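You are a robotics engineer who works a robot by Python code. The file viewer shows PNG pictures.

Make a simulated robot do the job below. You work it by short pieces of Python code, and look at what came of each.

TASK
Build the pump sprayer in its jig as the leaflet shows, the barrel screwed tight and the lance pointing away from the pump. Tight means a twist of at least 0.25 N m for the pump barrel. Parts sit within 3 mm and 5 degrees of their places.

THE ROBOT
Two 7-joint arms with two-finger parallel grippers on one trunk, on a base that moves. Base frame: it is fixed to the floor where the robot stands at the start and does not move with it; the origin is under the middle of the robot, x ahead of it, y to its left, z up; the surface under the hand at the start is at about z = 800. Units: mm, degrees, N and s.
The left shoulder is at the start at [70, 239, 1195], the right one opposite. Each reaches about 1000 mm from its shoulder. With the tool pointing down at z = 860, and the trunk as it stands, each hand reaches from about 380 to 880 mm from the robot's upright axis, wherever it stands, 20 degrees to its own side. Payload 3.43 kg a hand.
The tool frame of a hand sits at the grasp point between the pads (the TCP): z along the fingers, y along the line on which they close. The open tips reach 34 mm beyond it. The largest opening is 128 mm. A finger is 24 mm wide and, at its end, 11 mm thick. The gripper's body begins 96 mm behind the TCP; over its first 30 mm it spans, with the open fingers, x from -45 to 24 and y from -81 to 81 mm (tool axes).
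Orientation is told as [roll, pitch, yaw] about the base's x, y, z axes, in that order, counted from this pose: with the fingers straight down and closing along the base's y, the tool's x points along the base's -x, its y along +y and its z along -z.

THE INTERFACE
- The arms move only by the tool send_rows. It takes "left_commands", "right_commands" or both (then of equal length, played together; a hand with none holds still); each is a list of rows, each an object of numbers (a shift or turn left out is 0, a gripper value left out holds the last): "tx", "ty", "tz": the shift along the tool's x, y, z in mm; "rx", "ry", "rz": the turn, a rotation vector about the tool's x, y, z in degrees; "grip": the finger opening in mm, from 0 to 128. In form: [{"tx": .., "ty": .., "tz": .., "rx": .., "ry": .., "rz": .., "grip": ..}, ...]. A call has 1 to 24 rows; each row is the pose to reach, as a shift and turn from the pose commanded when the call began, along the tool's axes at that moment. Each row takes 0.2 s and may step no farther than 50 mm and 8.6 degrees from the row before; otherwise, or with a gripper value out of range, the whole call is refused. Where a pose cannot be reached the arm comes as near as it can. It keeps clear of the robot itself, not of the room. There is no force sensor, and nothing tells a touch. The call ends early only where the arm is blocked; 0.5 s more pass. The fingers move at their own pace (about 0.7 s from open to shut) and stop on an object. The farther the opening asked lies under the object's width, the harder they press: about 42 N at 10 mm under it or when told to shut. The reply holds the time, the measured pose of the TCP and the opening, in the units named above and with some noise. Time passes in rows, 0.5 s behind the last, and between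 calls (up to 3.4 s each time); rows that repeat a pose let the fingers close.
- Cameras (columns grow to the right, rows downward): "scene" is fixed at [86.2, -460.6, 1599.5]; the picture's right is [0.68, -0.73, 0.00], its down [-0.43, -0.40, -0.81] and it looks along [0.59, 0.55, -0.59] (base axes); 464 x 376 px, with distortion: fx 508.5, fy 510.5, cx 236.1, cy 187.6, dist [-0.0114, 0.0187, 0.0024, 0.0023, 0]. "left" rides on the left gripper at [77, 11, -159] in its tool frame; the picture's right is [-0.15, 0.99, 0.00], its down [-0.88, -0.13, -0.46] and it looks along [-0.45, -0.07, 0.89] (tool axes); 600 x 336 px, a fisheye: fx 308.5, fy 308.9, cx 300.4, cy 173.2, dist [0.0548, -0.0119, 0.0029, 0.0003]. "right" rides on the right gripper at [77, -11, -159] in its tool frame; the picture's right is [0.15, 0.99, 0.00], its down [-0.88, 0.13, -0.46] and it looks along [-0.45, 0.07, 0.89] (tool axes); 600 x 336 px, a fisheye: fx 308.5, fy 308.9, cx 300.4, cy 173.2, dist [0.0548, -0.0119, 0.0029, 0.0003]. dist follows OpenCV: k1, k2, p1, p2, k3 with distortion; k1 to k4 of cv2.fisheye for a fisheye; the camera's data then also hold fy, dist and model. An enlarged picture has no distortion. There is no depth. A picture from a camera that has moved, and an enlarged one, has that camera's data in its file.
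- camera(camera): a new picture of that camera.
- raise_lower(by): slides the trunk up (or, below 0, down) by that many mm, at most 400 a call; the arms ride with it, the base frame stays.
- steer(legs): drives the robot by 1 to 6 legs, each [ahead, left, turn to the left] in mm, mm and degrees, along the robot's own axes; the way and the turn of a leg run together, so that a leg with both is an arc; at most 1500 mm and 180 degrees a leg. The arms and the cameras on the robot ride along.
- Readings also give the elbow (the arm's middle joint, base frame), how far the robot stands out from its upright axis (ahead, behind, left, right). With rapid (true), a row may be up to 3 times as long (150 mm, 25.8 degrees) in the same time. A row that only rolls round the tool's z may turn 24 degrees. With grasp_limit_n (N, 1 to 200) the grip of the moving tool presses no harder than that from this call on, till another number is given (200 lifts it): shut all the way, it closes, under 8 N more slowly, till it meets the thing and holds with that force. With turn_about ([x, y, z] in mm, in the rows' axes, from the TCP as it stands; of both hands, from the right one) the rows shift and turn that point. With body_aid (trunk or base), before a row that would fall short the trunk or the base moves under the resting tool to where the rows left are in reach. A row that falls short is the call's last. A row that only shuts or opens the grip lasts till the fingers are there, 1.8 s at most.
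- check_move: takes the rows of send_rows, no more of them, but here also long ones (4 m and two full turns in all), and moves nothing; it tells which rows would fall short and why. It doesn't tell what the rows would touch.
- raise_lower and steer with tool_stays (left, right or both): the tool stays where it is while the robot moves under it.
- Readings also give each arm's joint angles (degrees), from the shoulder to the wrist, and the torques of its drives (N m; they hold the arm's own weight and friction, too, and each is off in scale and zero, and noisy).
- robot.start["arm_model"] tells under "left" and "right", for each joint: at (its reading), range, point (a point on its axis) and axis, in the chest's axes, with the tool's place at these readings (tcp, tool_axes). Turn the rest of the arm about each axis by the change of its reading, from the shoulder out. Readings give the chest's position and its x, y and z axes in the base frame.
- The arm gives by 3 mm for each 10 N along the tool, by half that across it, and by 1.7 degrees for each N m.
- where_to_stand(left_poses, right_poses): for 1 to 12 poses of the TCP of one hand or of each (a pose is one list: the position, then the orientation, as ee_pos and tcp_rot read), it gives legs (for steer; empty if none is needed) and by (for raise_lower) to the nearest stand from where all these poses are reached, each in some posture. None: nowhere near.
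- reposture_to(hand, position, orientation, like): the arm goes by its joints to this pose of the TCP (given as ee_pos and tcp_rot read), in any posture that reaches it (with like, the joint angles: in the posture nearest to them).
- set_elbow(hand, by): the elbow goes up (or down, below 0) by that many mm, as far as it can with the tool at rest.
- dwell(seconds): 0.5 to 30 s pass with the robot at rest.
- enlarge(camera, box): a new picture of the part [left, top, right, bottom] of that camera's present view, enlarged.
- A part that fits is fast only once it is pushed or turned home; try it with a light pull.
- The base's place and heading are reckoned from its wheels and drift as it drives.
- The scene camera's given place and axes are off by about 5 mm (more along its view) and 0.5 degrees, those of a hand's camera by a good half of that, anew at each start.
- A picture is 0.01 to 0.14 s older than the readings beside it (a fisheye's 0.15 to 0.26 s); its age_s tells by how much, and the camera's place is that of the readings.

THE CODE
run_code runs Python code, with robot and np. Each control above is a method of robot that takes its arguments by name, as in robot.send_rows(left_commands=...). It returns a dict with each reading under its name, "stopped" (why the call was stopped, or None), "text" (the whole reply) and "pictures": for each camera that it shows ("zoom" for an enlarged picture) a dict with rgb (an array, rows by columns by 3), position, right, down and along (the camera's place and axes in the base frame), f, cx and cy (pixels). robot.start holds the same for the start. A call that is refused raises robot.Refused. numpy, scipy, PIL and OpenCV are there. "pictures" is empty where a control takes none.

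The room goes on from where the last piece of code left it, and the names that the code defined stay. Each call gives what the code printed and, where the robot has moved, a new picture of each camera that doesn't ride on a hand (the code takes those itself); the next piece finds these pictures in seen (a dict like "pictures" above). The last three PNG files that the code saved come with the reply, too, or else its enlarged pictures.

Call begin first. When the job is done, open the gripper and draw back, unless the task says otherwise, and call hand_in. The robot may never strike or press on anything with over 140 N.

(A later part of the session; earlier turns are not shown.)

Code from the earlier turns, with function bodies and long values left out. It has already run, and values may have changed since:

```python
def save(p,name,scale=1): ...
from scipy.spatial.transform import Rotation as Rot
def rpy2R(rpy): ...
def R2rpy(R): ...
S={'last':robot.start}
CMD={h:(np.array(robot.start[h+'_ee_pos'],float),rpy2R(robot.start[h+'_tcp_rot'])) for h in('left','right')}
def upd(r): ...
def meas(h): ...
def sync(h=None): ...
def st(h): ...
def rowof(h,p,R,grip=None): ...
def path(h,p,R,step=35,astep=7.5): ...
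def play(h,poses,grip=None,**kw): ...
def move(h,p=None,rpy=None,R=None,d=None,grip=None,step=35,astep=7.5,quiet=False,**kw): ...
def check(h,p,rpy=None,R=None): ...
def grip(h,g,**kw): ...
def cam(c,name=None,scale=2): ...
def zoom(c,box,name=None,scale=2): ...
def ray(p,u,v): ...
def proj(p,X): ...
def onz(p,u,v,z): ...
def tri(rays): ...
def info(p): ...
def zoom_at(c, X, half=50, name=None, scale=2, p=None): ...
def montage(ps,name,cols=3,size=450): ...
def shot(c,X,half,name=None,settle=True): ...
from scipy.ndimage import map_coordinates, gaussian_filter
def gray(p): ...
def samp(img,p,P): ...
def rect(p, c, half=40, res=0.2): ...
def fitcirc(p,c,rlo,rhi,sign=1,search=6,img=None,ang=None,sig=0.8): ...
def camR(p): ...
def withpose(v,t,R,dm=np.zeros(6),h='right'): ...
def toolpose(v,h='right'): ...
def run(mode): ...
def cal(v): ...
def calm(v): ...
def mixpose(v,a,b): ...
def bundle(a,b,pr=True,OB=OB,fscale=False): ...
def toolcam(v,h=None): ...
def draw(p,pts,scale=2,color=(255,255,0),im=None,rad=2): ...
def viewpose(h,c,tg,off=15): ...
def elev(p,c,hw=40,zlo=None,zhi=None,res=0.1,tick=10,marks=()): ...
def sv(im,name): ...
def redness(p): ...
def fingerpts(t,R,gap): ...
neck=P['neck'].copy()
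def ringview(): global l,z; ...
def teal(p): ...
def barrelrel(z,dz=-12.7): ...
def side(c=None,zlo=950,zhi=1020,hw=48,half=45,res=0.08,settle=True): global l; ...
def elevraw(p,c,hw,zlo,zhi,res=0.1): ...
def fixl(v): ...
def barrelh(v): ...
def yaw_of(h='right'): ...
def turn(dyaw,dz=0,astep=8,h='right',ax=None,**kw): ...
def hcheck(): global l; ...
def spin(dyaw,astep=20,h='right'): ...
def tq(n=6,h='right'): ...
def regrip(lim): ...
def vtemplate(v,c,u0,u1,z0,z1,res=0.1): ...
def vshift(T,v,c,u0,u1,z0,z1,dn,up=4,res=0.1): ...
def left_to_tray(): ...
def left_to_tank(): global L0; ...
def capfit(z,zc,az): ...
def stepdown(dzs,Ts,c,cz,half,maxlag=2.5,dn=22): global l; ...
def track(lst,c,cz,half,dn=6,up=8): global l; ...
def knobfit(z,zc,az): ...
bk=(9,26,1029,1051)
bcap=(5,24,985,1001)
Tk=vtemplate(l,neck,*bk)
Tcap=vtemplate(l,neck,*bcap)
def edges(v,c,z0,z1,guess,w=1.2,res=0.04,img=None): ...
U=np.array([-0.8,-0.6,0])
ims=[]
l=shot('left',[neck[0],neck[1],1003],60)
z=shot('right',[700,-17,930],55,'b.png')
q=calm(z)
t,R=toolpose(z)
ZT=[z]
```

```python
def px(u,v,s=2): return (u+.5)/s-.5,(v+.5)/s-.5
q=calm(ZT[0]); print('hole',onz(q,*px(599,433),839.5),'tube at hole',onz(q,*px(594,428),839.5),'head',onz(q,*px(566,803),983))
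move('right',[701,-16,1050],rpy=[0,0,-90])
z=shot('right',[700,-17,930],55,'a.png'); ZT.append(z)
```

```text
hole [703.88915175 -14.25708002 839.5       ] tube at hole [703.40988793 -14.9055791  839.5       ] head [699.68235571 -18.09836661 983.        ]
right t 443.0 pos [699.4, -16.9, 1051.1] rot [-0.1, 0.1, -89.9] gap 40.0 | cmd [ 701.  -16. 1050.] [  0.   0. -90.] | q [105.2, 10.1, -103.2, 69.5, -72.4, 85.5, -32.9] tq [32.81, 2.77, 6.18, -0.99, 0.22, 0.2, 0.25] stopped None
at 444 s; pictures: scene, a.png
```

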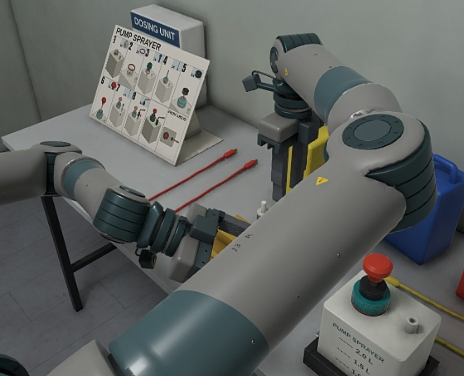

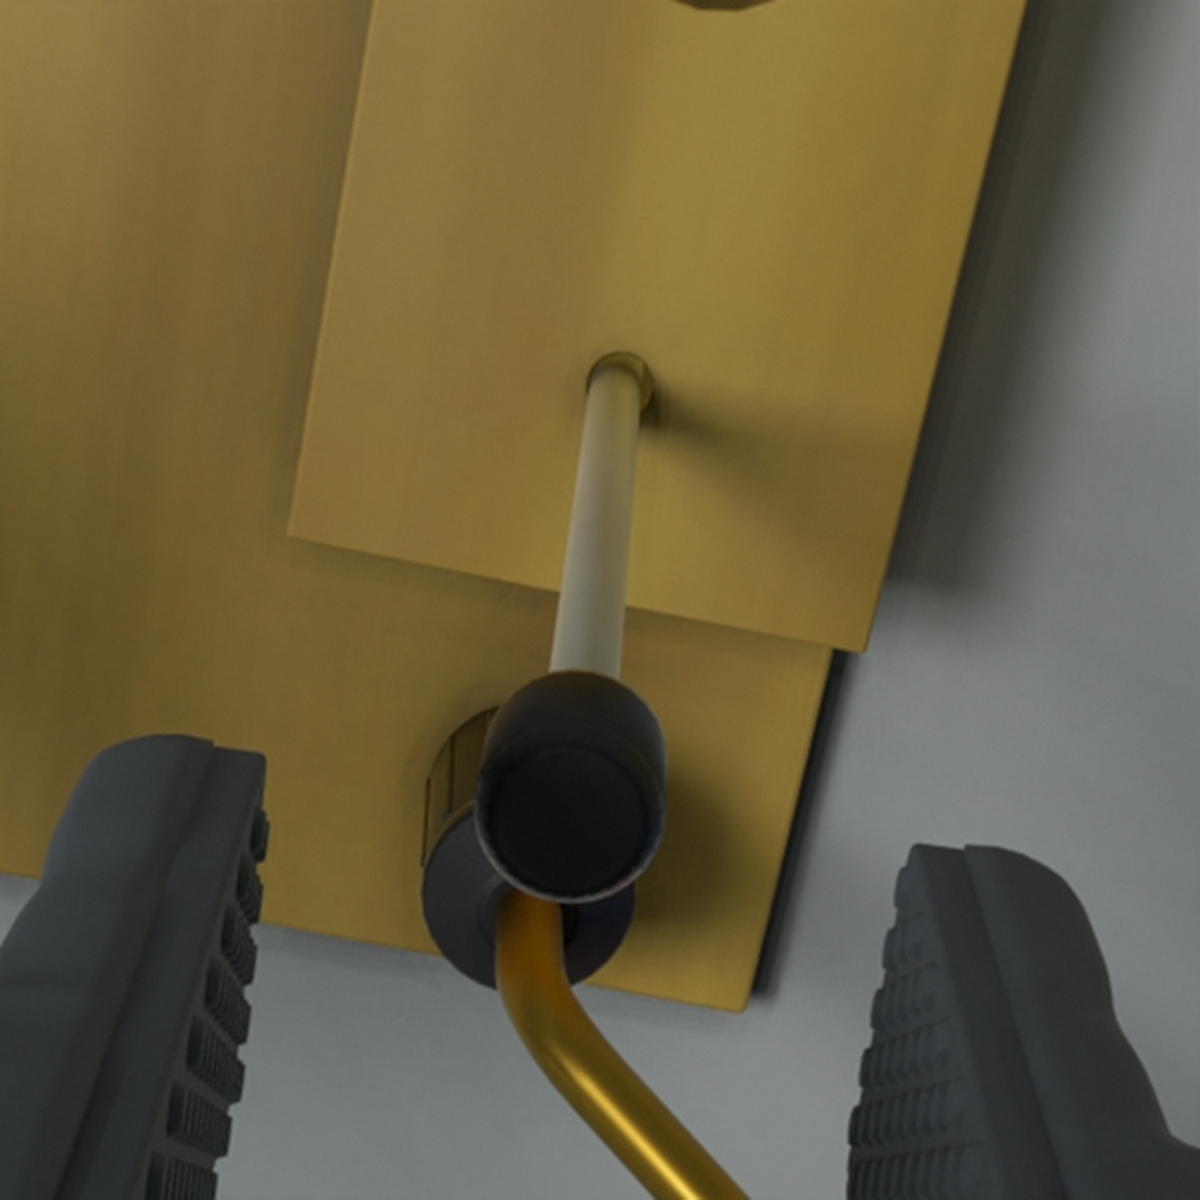

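```python
q2=calm(ZT[1]); a1=onz(q,*px(594,428),839.5); h1=onz(q,*px(566,803),983); a2=onz(q2,*px(615,391),839.5); h2=onz(q2,*px(569,817),983)
print(a1,h1,a2,h2, tri([ray(q,*px(566,803)),ray(q2,*px(569,817))]))
lean=np.array([(h2-a2)[0],(h1-a1)[1],143.5]); lean/=np.linalg.norm(lean); print(lean,np.degrees(np.arccos(lean[2])))
head=np.array([(h1[0]+h2[0])/2,(h1[1]+h2[1])/2,983.]); print(head)
def tiltto(R,zdir):
    a=R[:,2]; v=np.cross(a,zdir); return Rot.from_rotvec(v/np.linalg.norm(v)*np.arcsin(np.linalg.norm(v))).as_matrix()@R
Rt=tiltto(rpy2R([0,0,-45]),-lean)
off=CMD['right'][0]-toolpose(ZT[1])[0]; print(off)
pt=head+lean*(34-13.5)   # tips 13.5 below the top of the head
move('right',pt+lean*30+off,R=Rt,grip=30)
move('right',pt+off,step=8)
z=shot('right',head-[0,0,40],70,'a.png'); q=calm(z); t,R=toolpose(z)
a=fitcirc(q,head-[0,0,1.5],6.5,7.2,1,search=3,ang=-45+np.arange(-90,91,5)); print(a,'tool',R.T@(a[0]-t),t)
```

```text
[703.40988793 -14.9055791  839.5       ] [699.68235571 -18.09836661 983.        ] [703.27906561 -15.53972944 839.5       ] [699.5087737  -17.94127483 983.        ] (array([699.59839089, -18.03021542, 982.96417408]), [0.11, 0.11])
[-0.02625825 -0.02223622  0.99940785] 1.9718512770173762
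[699.5955647  -18.01982072 983.        ]
[ 2.05449712  0.58918712 -1.22681549]
right t 445.6 pos [698.5, -18.9, 1033.8] rot [2.0, -0.4, -45.1] gap 30.0 | cmd [ 700.3  -18.6 1032.2] [  2.   -0.2 -45. ] | q [102.1, 12.2, -99.8, 73.0, -77.7, 84.7, -75.4] tq [32.14, 1.44, 5.94, -0.45, 0.25, 0.38, 0.24] stopped None
right t 446.8 pos [697.5, -18.3, 1004.0] rot [2.0, -0.4, -45.0] gap 30.0 | cmd [ 701.1  -17.9 1002.3] [  2.   -0.2 -45. ] | q [99.9, 12.2, -100.6, 73.6, -79.4, 82.7, -74.8] tq [32.65, 1.83, 6.56, -0.1, 0.17, 0.18, 0.34] stopped None
(array([699.03063088, -18.73307884, 981.5       ]), np.float64(7.107801853188867), 0.026967686586086614) tool [-0.30377716  0.53982907 21.88520324] [ 697.75741567  -19.3308428  1003.34873951]
at 447 s; pictures: scene, a.png
```

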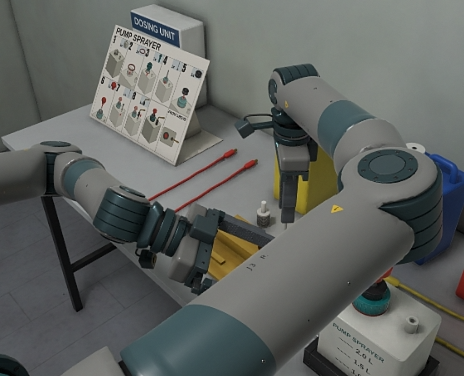

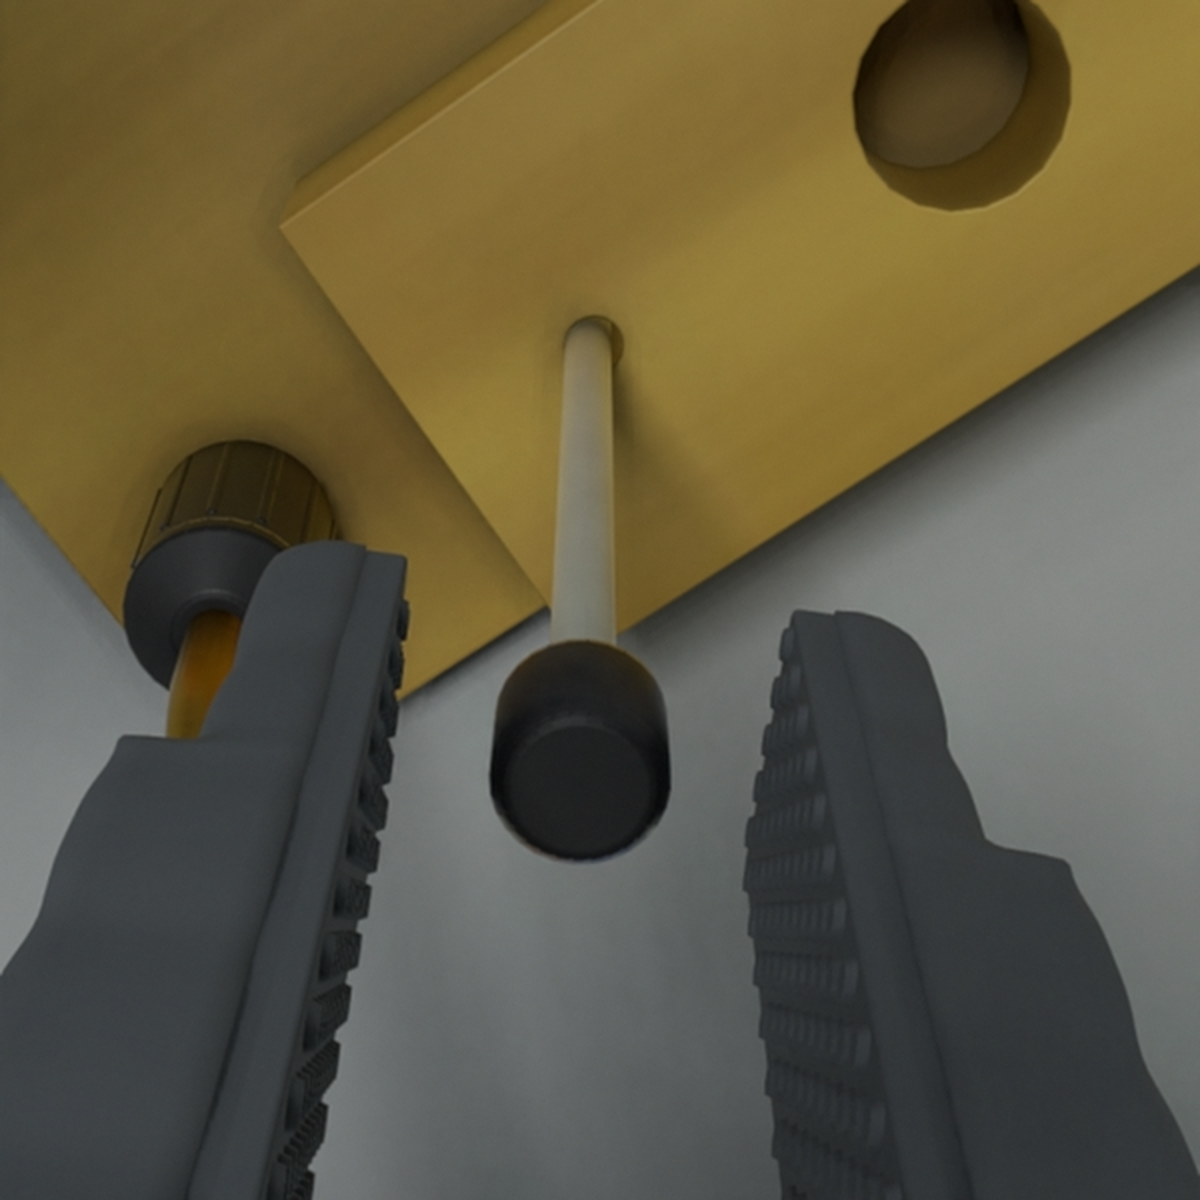

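```python
grip('right',0,grasp_limit_n=25)
upd(robot.dwell(seconds=0.7)); st('right')
move('right',d=lean*50,step=6)
z=shot('right',CMD['right'][0]-[0,0,90],60,'c.png')
move('right',[695,-20,1205],rpy=[0,0,-20],step=22,astep=5)
move('right',[695,-320,1205],rpy=[0,0,20],step=22,astep=5)
outlet=np.array([625.3,-321.2,977.0])
move('right',[627,-319,1198],rpy=[0,0,25],step=18,astep=5)
l=shot('left',outlet+[0,0,45],50)
sv(elev(fixl(l),outlet,30,955,1085,0.11),'a.png')
z=shot('right',outlet+[0,0,25],30,'b.png',settle=False)
```

```text
right t 448.5 pos [697.7, -17.8, 1003.8] rot [1.8, -0.3, -45.1] gap 12.4 | cmd [ 701.1  -17.9 1002.3] [  2.   -0.2 -45. ] | q [99.8, 12.0, -100.6, 73.4, -79.3, 82.8, -74.9] tq [33.24, 1.64, 5.85, 0.12, 0.35, 0.44, 0.31] stopped None
right t 449.2 pos [698.0, -17.9, 1002.7] rot [1.8, -0.3, -45.1] gap 12.4 | cmd [ 701.1  -17.9 1002.3] [  2.   -0.2 -45. ] | q [99.8, 12.0, -100.6, 73.4, -79.3, 82.8, -74.9] tq [33.16, 2.35, 6.15, 0.31, 0.31, 0.29, 0.11] stopped None
right t 451.5 pos [698.2, -21.3, 1053.6] rot [1.8, -0.2, -45.1] gap 12.4 | cmd [ 699.8  -19.  1052.2] [  2.   -0.2 -45. ] | q [103.7, 12.1, -99.5, 72.3, -76.1, 86.0, -76.1] tq [33.0, 1.81, 6.03, -0.63, 0.24, 0.34, 0.19] stopped None
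right t 454.0 pos [693.4, -19.3, 1204.2] rot [0.0, 0.1, -20.3] gap 12.4 | cmd [ 695.  -20. 1205.] [  0.   0. -20.] | q [112.6, 7.7, -92.3, 59.5, -71.0, 101.7, -106.5] tq [32.67, 3.34, 5.12, -1.72, 0.33, 0.41, 0.31] stopped None
right t 458.2 pos [693.4, -322.4, 1204.4] rot [0.1, 0.0, 19.9] gap 12.4 | cmd [ 695. -320. 1205.] [ 0.  0. 20.] | q [112.1, 37.2, -91.0, 69.4, -77.6, 107.4, -166.0] tq [30.0, -3.76, 5.26, 0.12, 0.2, 0.43, 0.17] stopped None
right t 459.7 pos [624.6, -320.3, 1197.2] rot [0.1, 0.0, 25.1] gap 12.4 | cmd [ 627. -319. 1198.] [ 0.  0. 25.] | q [113.6, 45.2, -90.3, 86.9, -73.8, 106.9, -160.9] tq [26.8, -3.03, 5.82, -0.52, 0.19, 0.48, 0.31] stopped None
elev: right dir [-0.863 -0.506  0.   ] view dir [ 0.506 -0.863  0.   ] elev angle 5.4
at 460 s; pictures: scene, c.png, a.png, b.png
```

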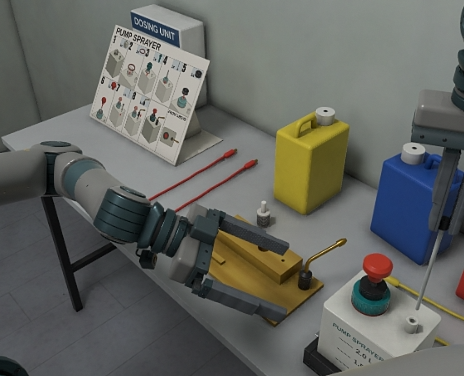

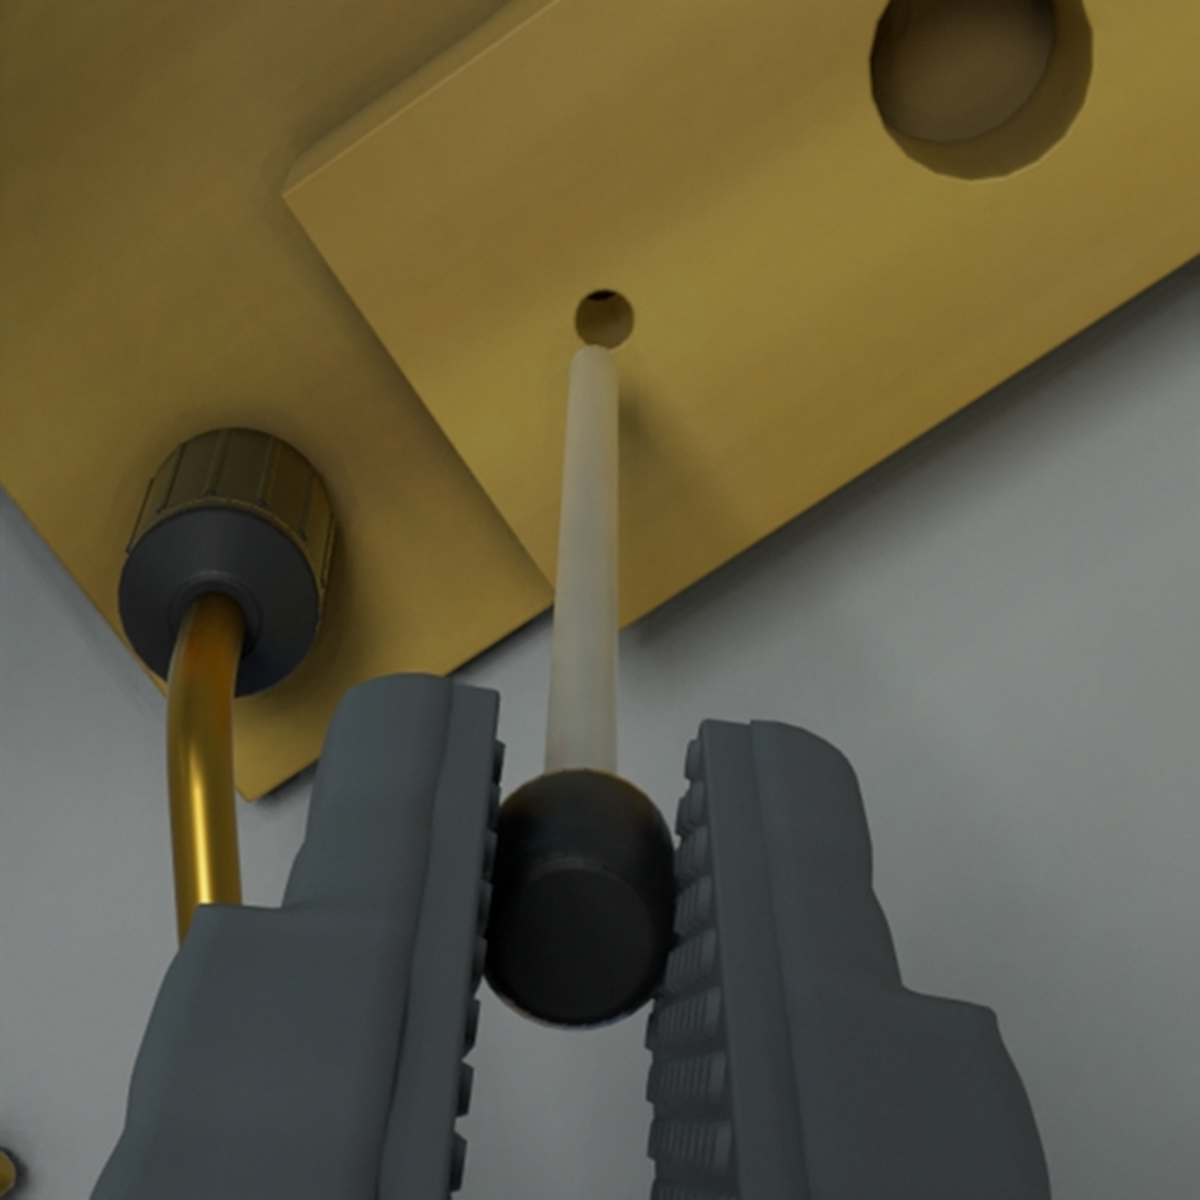

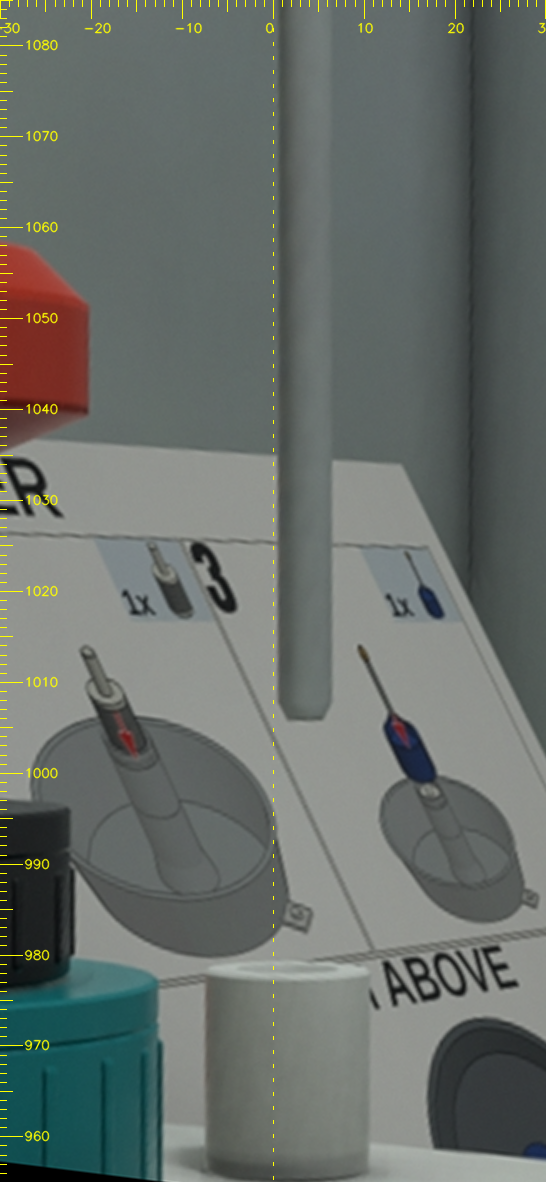

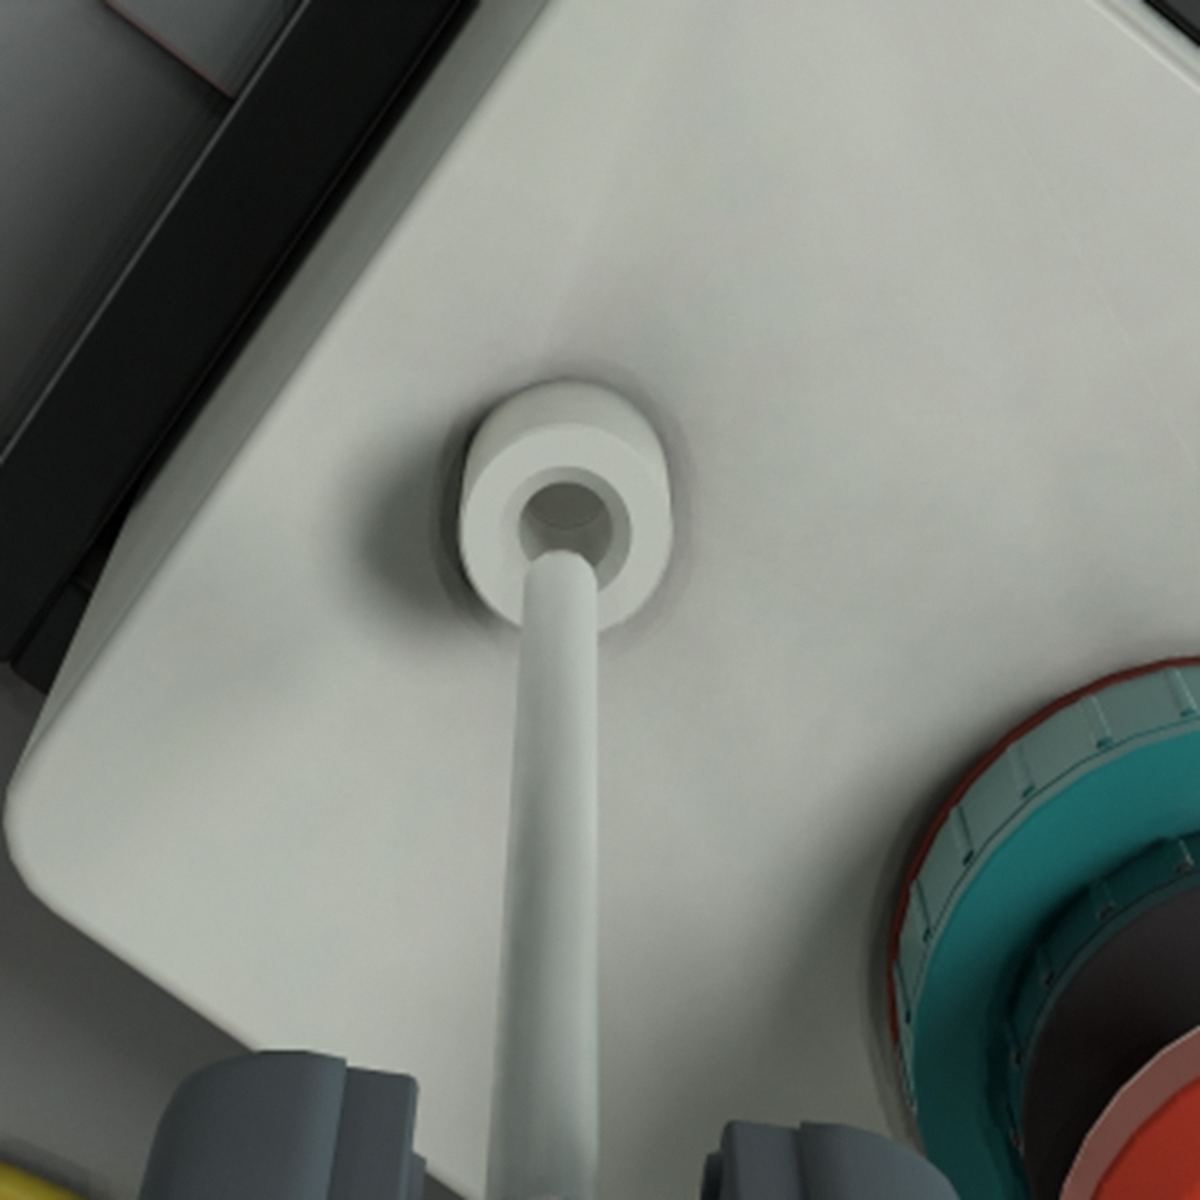

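```python
move('right',d=[1.0,0.7,-24.5],step=6)
l=shot('left',outlet+[0,0,5],25)
sv(elev(fixl(l),outlet,20,960,1000,0.05),'a.png')
z=shot('right',outlet+[0,0,5],25,'b.png',settle=False)
```

```text
right t 461.6 pos [625.8, -319.1, 1174.3] rot [0.1, 0.1, 25.1] gap 12.4 | cmd [ 628.  -318.3 1173.5] [ 0.  0. 25.] | q [111.5, 45.7, -90.6, 88.6, -75.1, 105.1, -160.2] tq [25.79, -1.92, 7.14, 0.67, 0.1, 0.29, 0.38] stopped None
elev: right dir [-0.863 -0.506  0.   ] view dir [ 0.506 -0.863  0.   ] elev angle 5.4
at 462 s; pictures: scene, a.png, b.png
```

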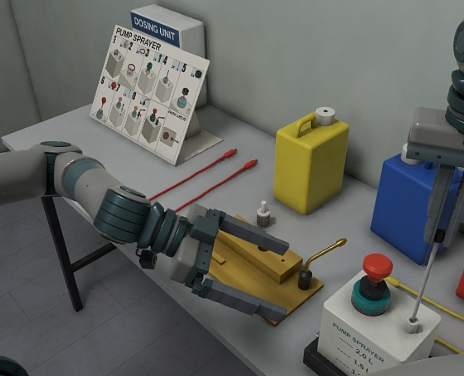

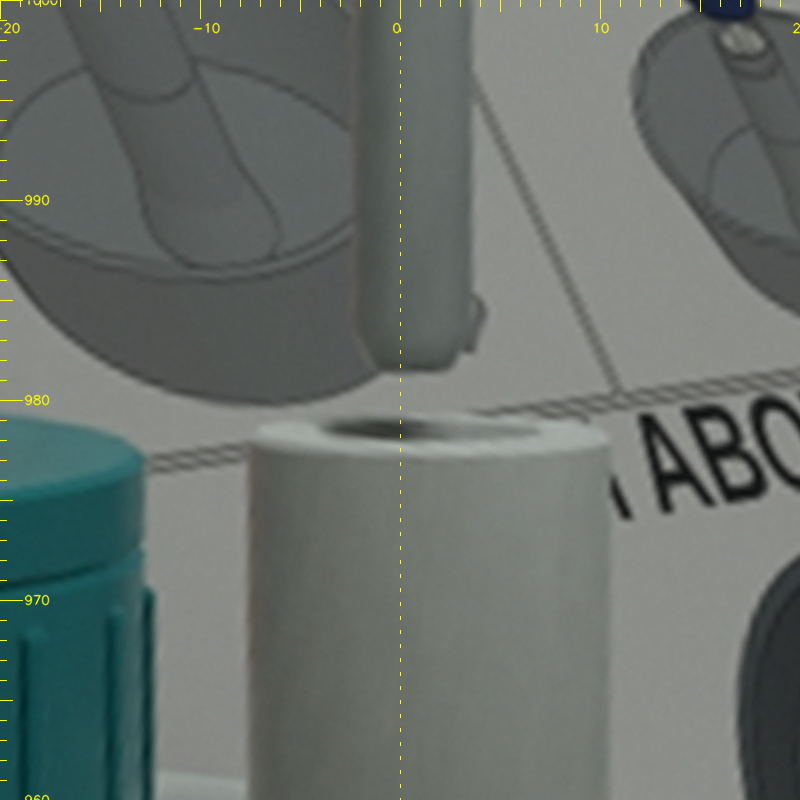

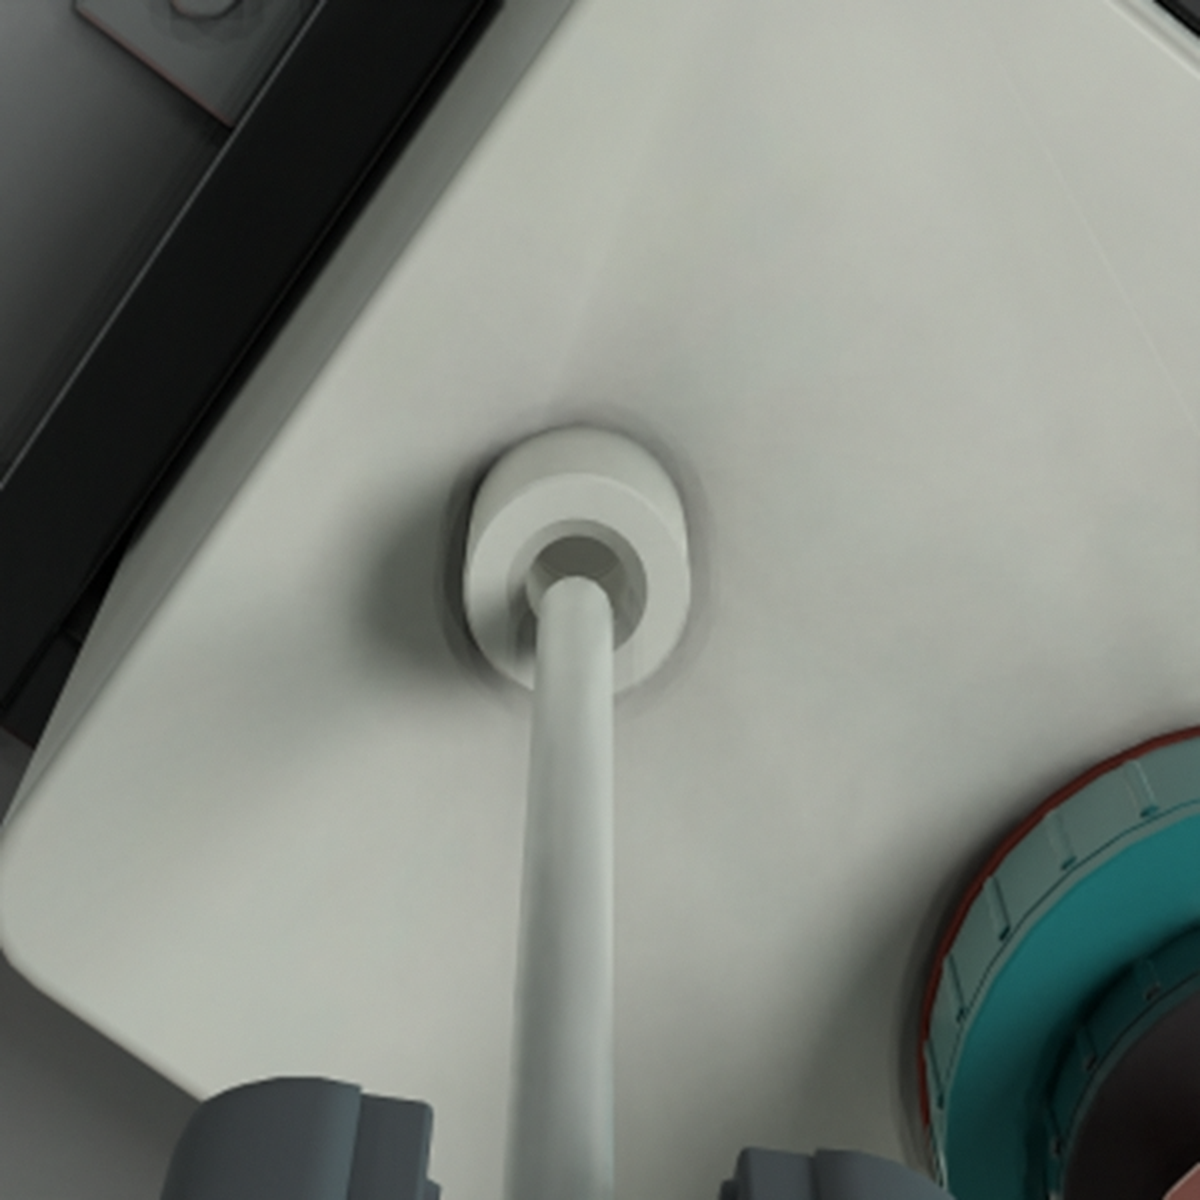

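```python
move('right',d=[-0.45,-0.3,0],quiet=True)
move('right',d=[0,0,-12],step=2)
move('right',d=[0,0,-30],step=4)
l=shot('left',outlet+[0,0,45],50)
sv(elev(fixl(l),outlet,30,955,1085,0.11),'a.png')
z=shot('right',outlet+[0,0,25],30,'b.png',settle=False)
```

```text
right t 464.1 pos [625.3, -319.6, 1161.2] rot [0.1, 0.0, 25.1] gap 12.4 | cmd [ 627.6 -318.6 1161.5] [ 0.  0. 25.] | q [110.5, 46.3, -90.6, 89.8, -75.7, 104.0, -159.8] tq [26.07, -1.69, 5.4, 0.41, 0.11, 0.36, 0.33] stopped None
right t 466.3 pos [625.6, -318.1, 1131.2] rot [0.1, 0.0, 25.1] gap 12.4 | cmd [ 627.6 -318.6 1131.5] [ 0.  0. 25.] | q [108.8, 47.3, -92.4, 92.2, -76.8, 100.8, -159.1] tq [25.45, -0.93, 6.67, -0.07, 0.22, 0.3, 0.23] stopped None
elev: right dir [-0.863 -0.506  0.   ] view dir [ 0.506 -0.863  0.   ] elev angle 5.4
at 467 s; pictures: scene, a.png, b.png
```

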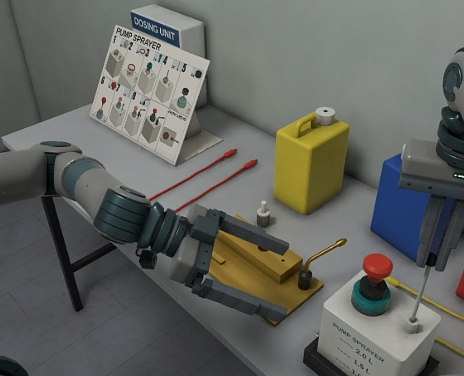

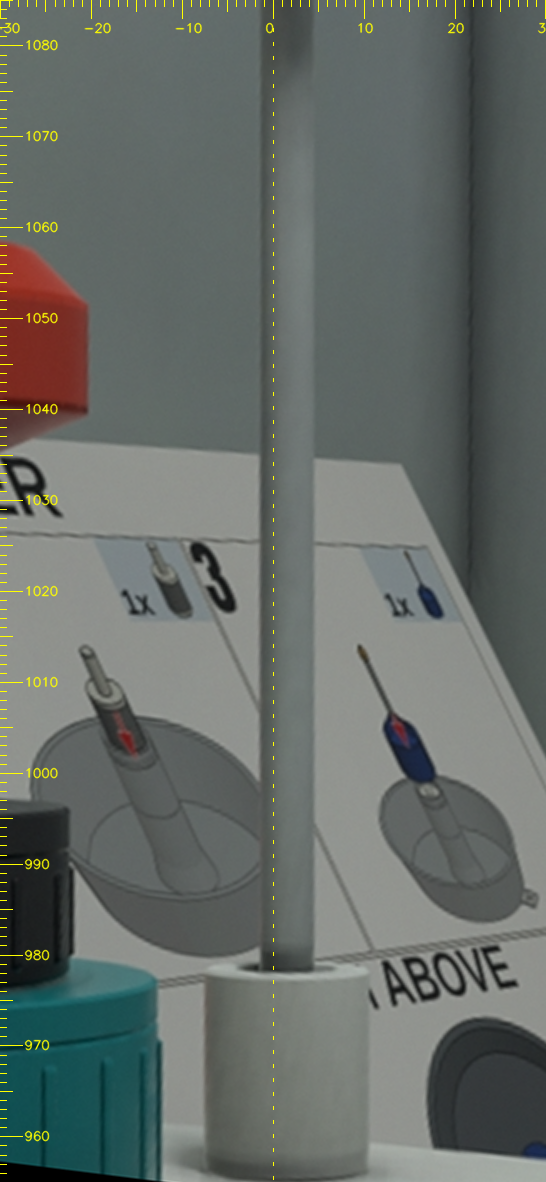

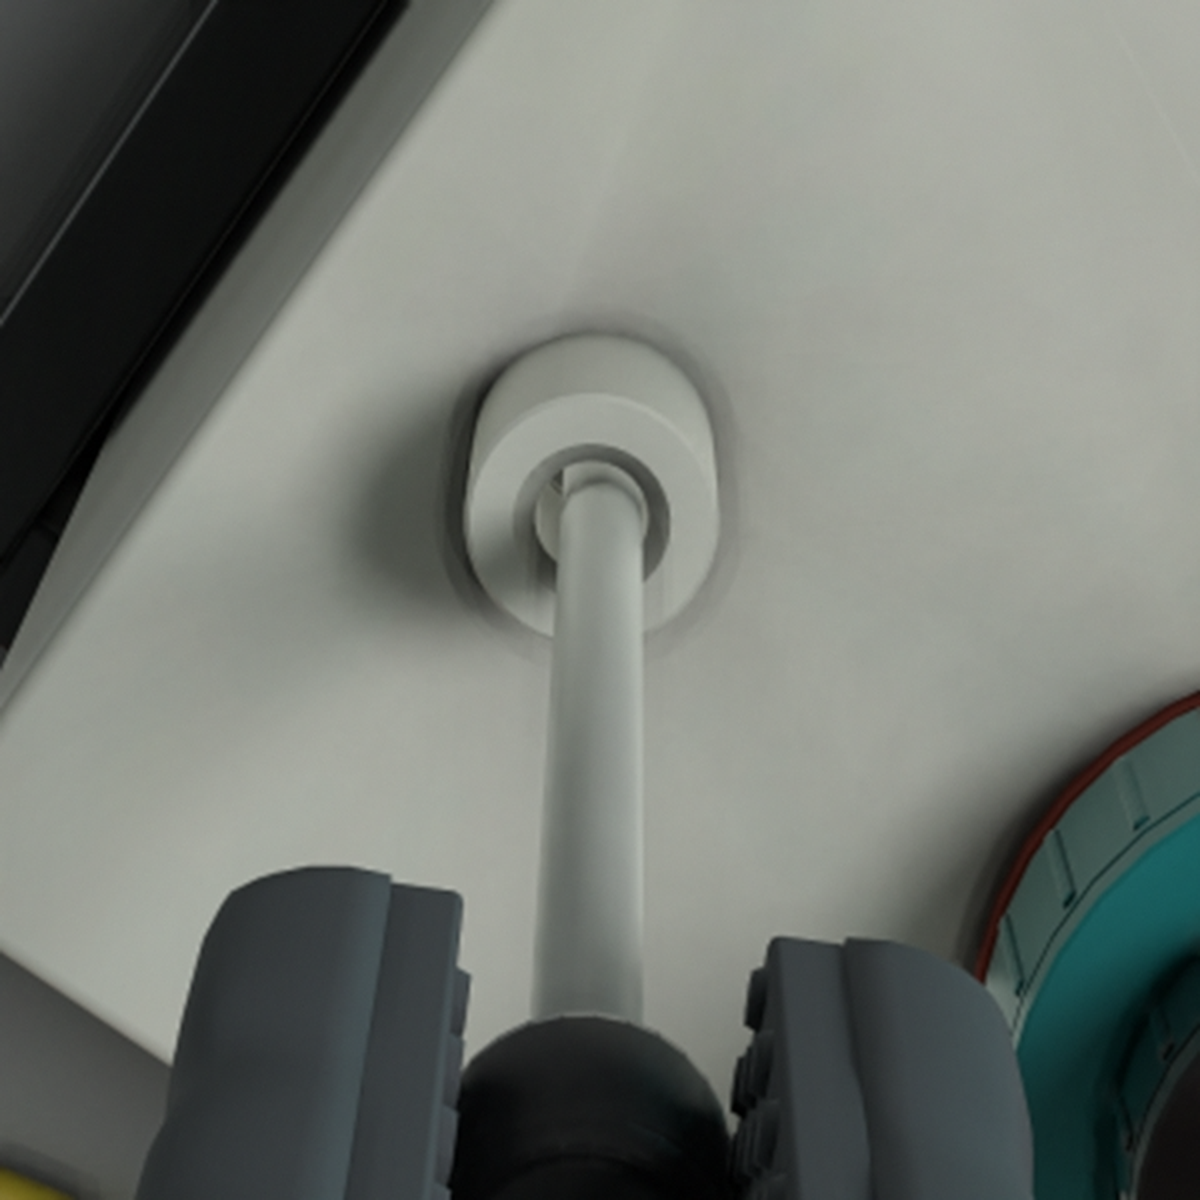

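```python
move('right',d=[0.25,-0.55,-55],step=5)
if S['last']['right_ee_pos'][2]-CMD['right'][0][2]<3: move('right',d=[0,0,-55],step=5)
l=shot('left',outlet+[0,0,15],30)
sv(elev(fixl(l),outlet,25,960,1020,0.07),'a.png')
z=shot('right',outlet+[0,0,15],45,'b.png',settle=False)
```

```text
right t 469.8 pos [626.6, -320.7, 1075.7] rot [0.1, 0.0, 25.1] gap 12.4 | cmd [ 627.8 -319.2 1076.5] [ 0.  0. 25.] | q [103.9, 48.7, -93.2, 95.0, -80.3, 96.4, -158.4] tq [25.18, -0.99, 6.72, 0.56, 0.1, 0.25, 0.2] stopped None
right t 472.4 pos [624.0, -320.3, 1020.5] rot [0.1, 0.0, 25.1] gap 12.4 | cmd [ 627.8 -319.2 1021.5] [ 0.  0. 25.] | q [100.0, 49.6, -95.5, 97.2, -83.4, 91.2, -157.7] tq [25.21, 0.09, 7.02, 1.79, 0.09, 0.23, 0.39] stopped None
elev: right dir [-0.863 -0.506  0.   ] view dir [ 0.506 -0.863  0.   ] elev angle 5.4
at 473 s; pictures: scene, a.png, b.png
```

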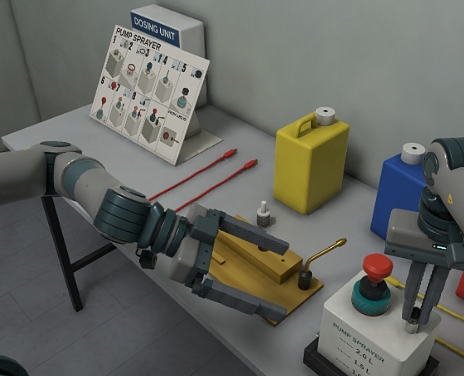

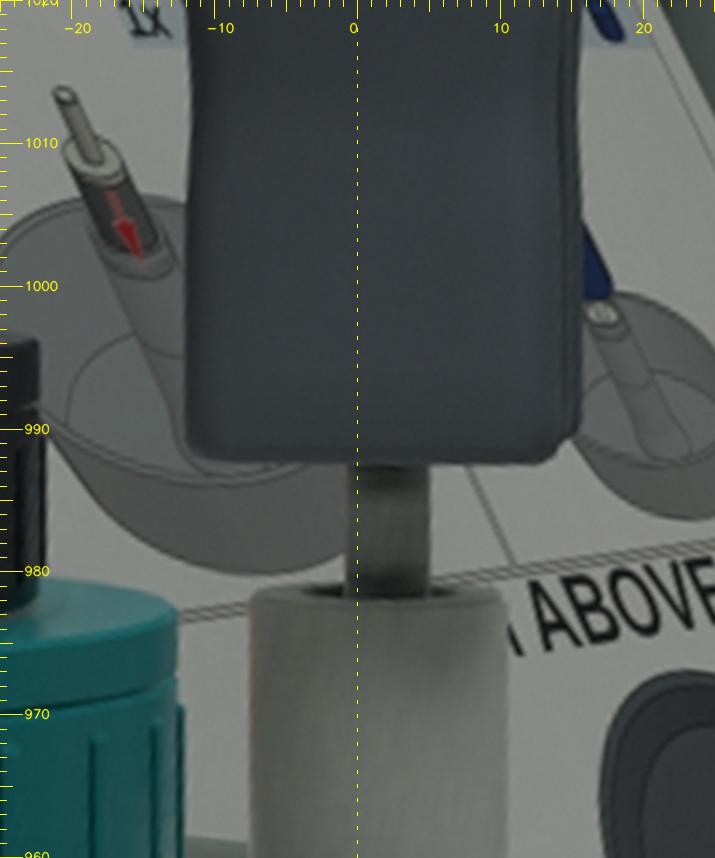

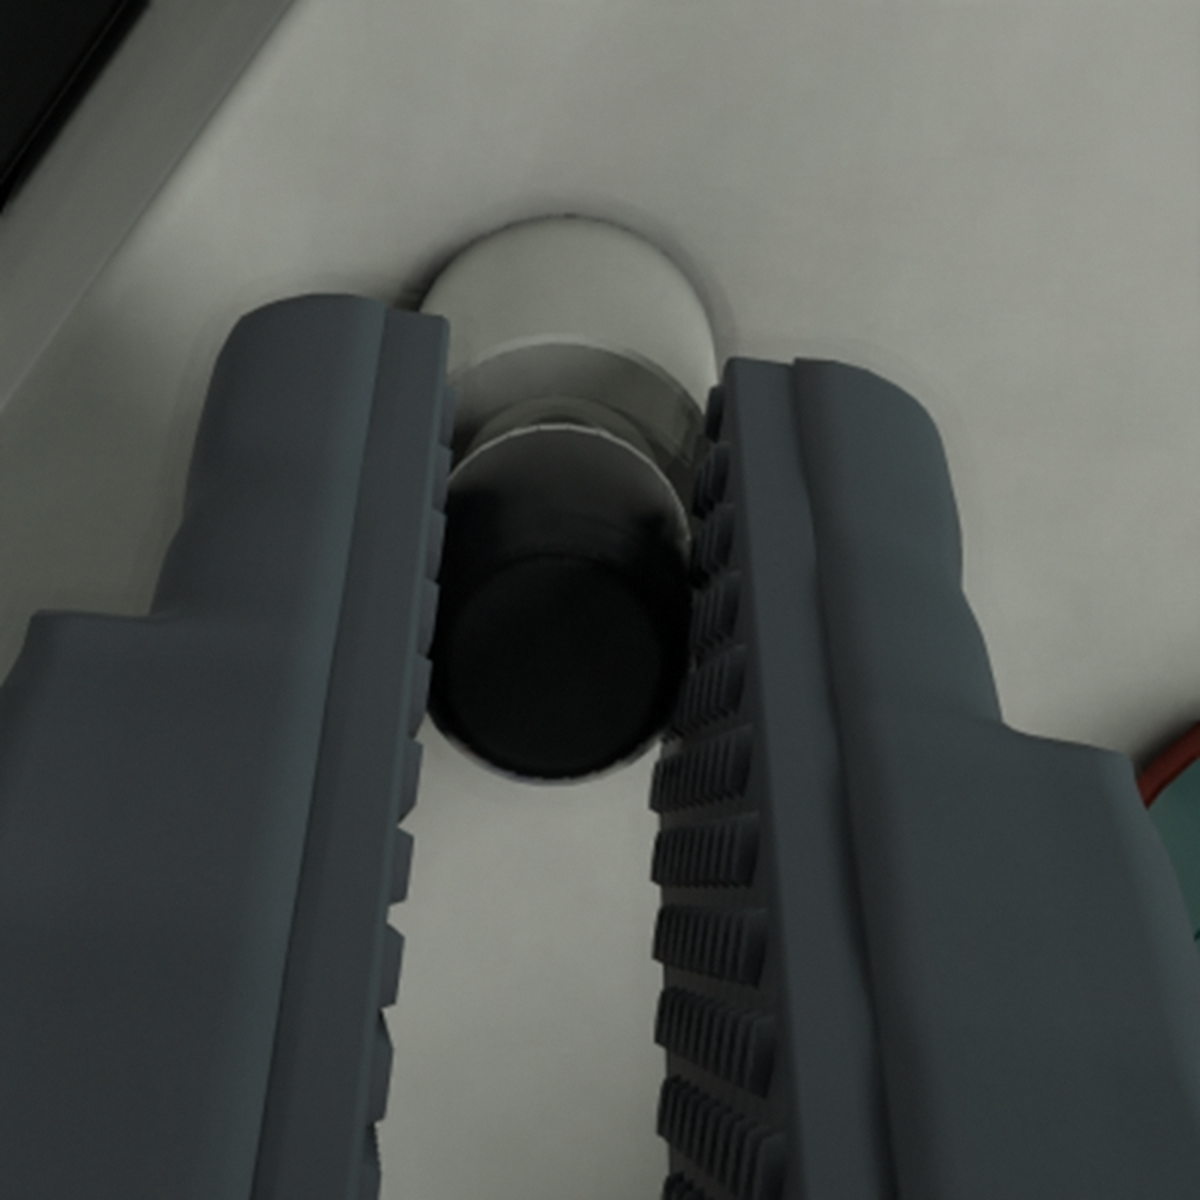

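```python
bf=(-14,18,1028,1042); l=shot('left',outlet+[0,0,45],40,settle=False); Tf=vtemplate(l,outlet,*bf); z0=CMD['right'][0][2]
move('right',d=[0.4,0.35,0],quiet=True)
stepdown([-4,-3,-2,-1.5,-1.5,-1.5,-1.5],[(Tf,bf)],outlet,1022,40,maxlag=2.5,dn=16)
z=shot('right',outlet+[0,0,10],45,'b.png',settle=False)
move('right',d=[0,0,2.3],quiet=True)
grip('right',28)
move('right',d=[0,0,25],step=6)
move('right',d=[0,0,75],step=15)
l=shot('left',outlet+[0,0,5],28)
sv(elev(fixl(l),outlet,22,955,1005,0.05),'a.png')
```

```text
cmd -4.0 seen [(-2.7, -1.6, 0.95)] lag 1.3 [625.8, -319.3, 1019.6] [26.06, -0.01, 6.45, 0.21, 0.27, 0.3, 0.33]
cmd -7.0 seen [(-6.9, -0.8, 0.92)] lag 0.1 [625.2, -318.9, 1014.7] [25.1, -1.19, 6.28, 0.73, 0.15, 0.42, 0.33]
cmd -9.0 seen [(-8.3, -1.1, 0.92)] lag 0.7 [626.7, -320.3, 1013.5] [25.72, -0.5, 6.99, 1.25, 0.07, 0.39, 0.43]
cmd -10.5 seen [(-9.9, -1.6, 0.89)] lag 0.6 [626.8, -319.2, 1011.7] [25.93, -0.48, 7.13, 0.46, 0.13, 0.34, 0.16]
cmd -12.0 seen [(-10.1, -1.0, 0.9)] lag 1.9 [626.4, -319.3, 1011.7] [23.76, -0.31, 6.77, 1.33, 0.46, 0.68, 0.21]
cmd -13.5 seen [(-10.3, -1.6, 0.89)] lag 3.2 [626.5, -319.3, 1011.7] [21.56, -1.03, 5.08, 0.71, 0.07, 0.24, 0.3]
right t 481.8 pos [625.9, -321.4, 1011.0] rot [0.2, 0.1, 25.1] gap 27.6 | cmd [ 628.2 -318.8 1010.3] [ 0.  0. 25.] | q [98.9, 49.5, -95.7, 96.9, -84.1, 90.4, -157.9] tq [27.15, 0.03, 6.82, 1.52, 0.26, 0.37, 0.26] stopped None
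right t 483.2 pos [626.1, -320.9, 1035.5] rot [0.2, 0.1, 25.1] gap 27.6 | cmd [ 628.2 -318.8 1035.3] [ 0.  0. 25.] | q [100.7, 49.3, -94.5, 96.4, -82.7, 92.8, -158.0] tq [26.52, -1.21, 7.17, 0.22, 0.28, 0.4, 0.25] stopped None
right t 484.8 pos [625.4, -320.3, 1109.0] rot [0.3, 0.2, 25.1] gap 27.6 | cmd [ 628.2 -318.8 1110.3] [ 0.  0. 25.] | q [106.5, 48.0, -92.5, 93.6, -78.3, 99.0, -158.8] tq [26.48, -2.24, 7.16, -0.1, 0.29, 0.29, 0.22] stopped None
elev: right dir [-0.863 -0.506  0.   ] view dir [ 0.506 -0.863  0.   ] elev angle 5.4
at 485 s; pictures: scene, b.png, a.png
```

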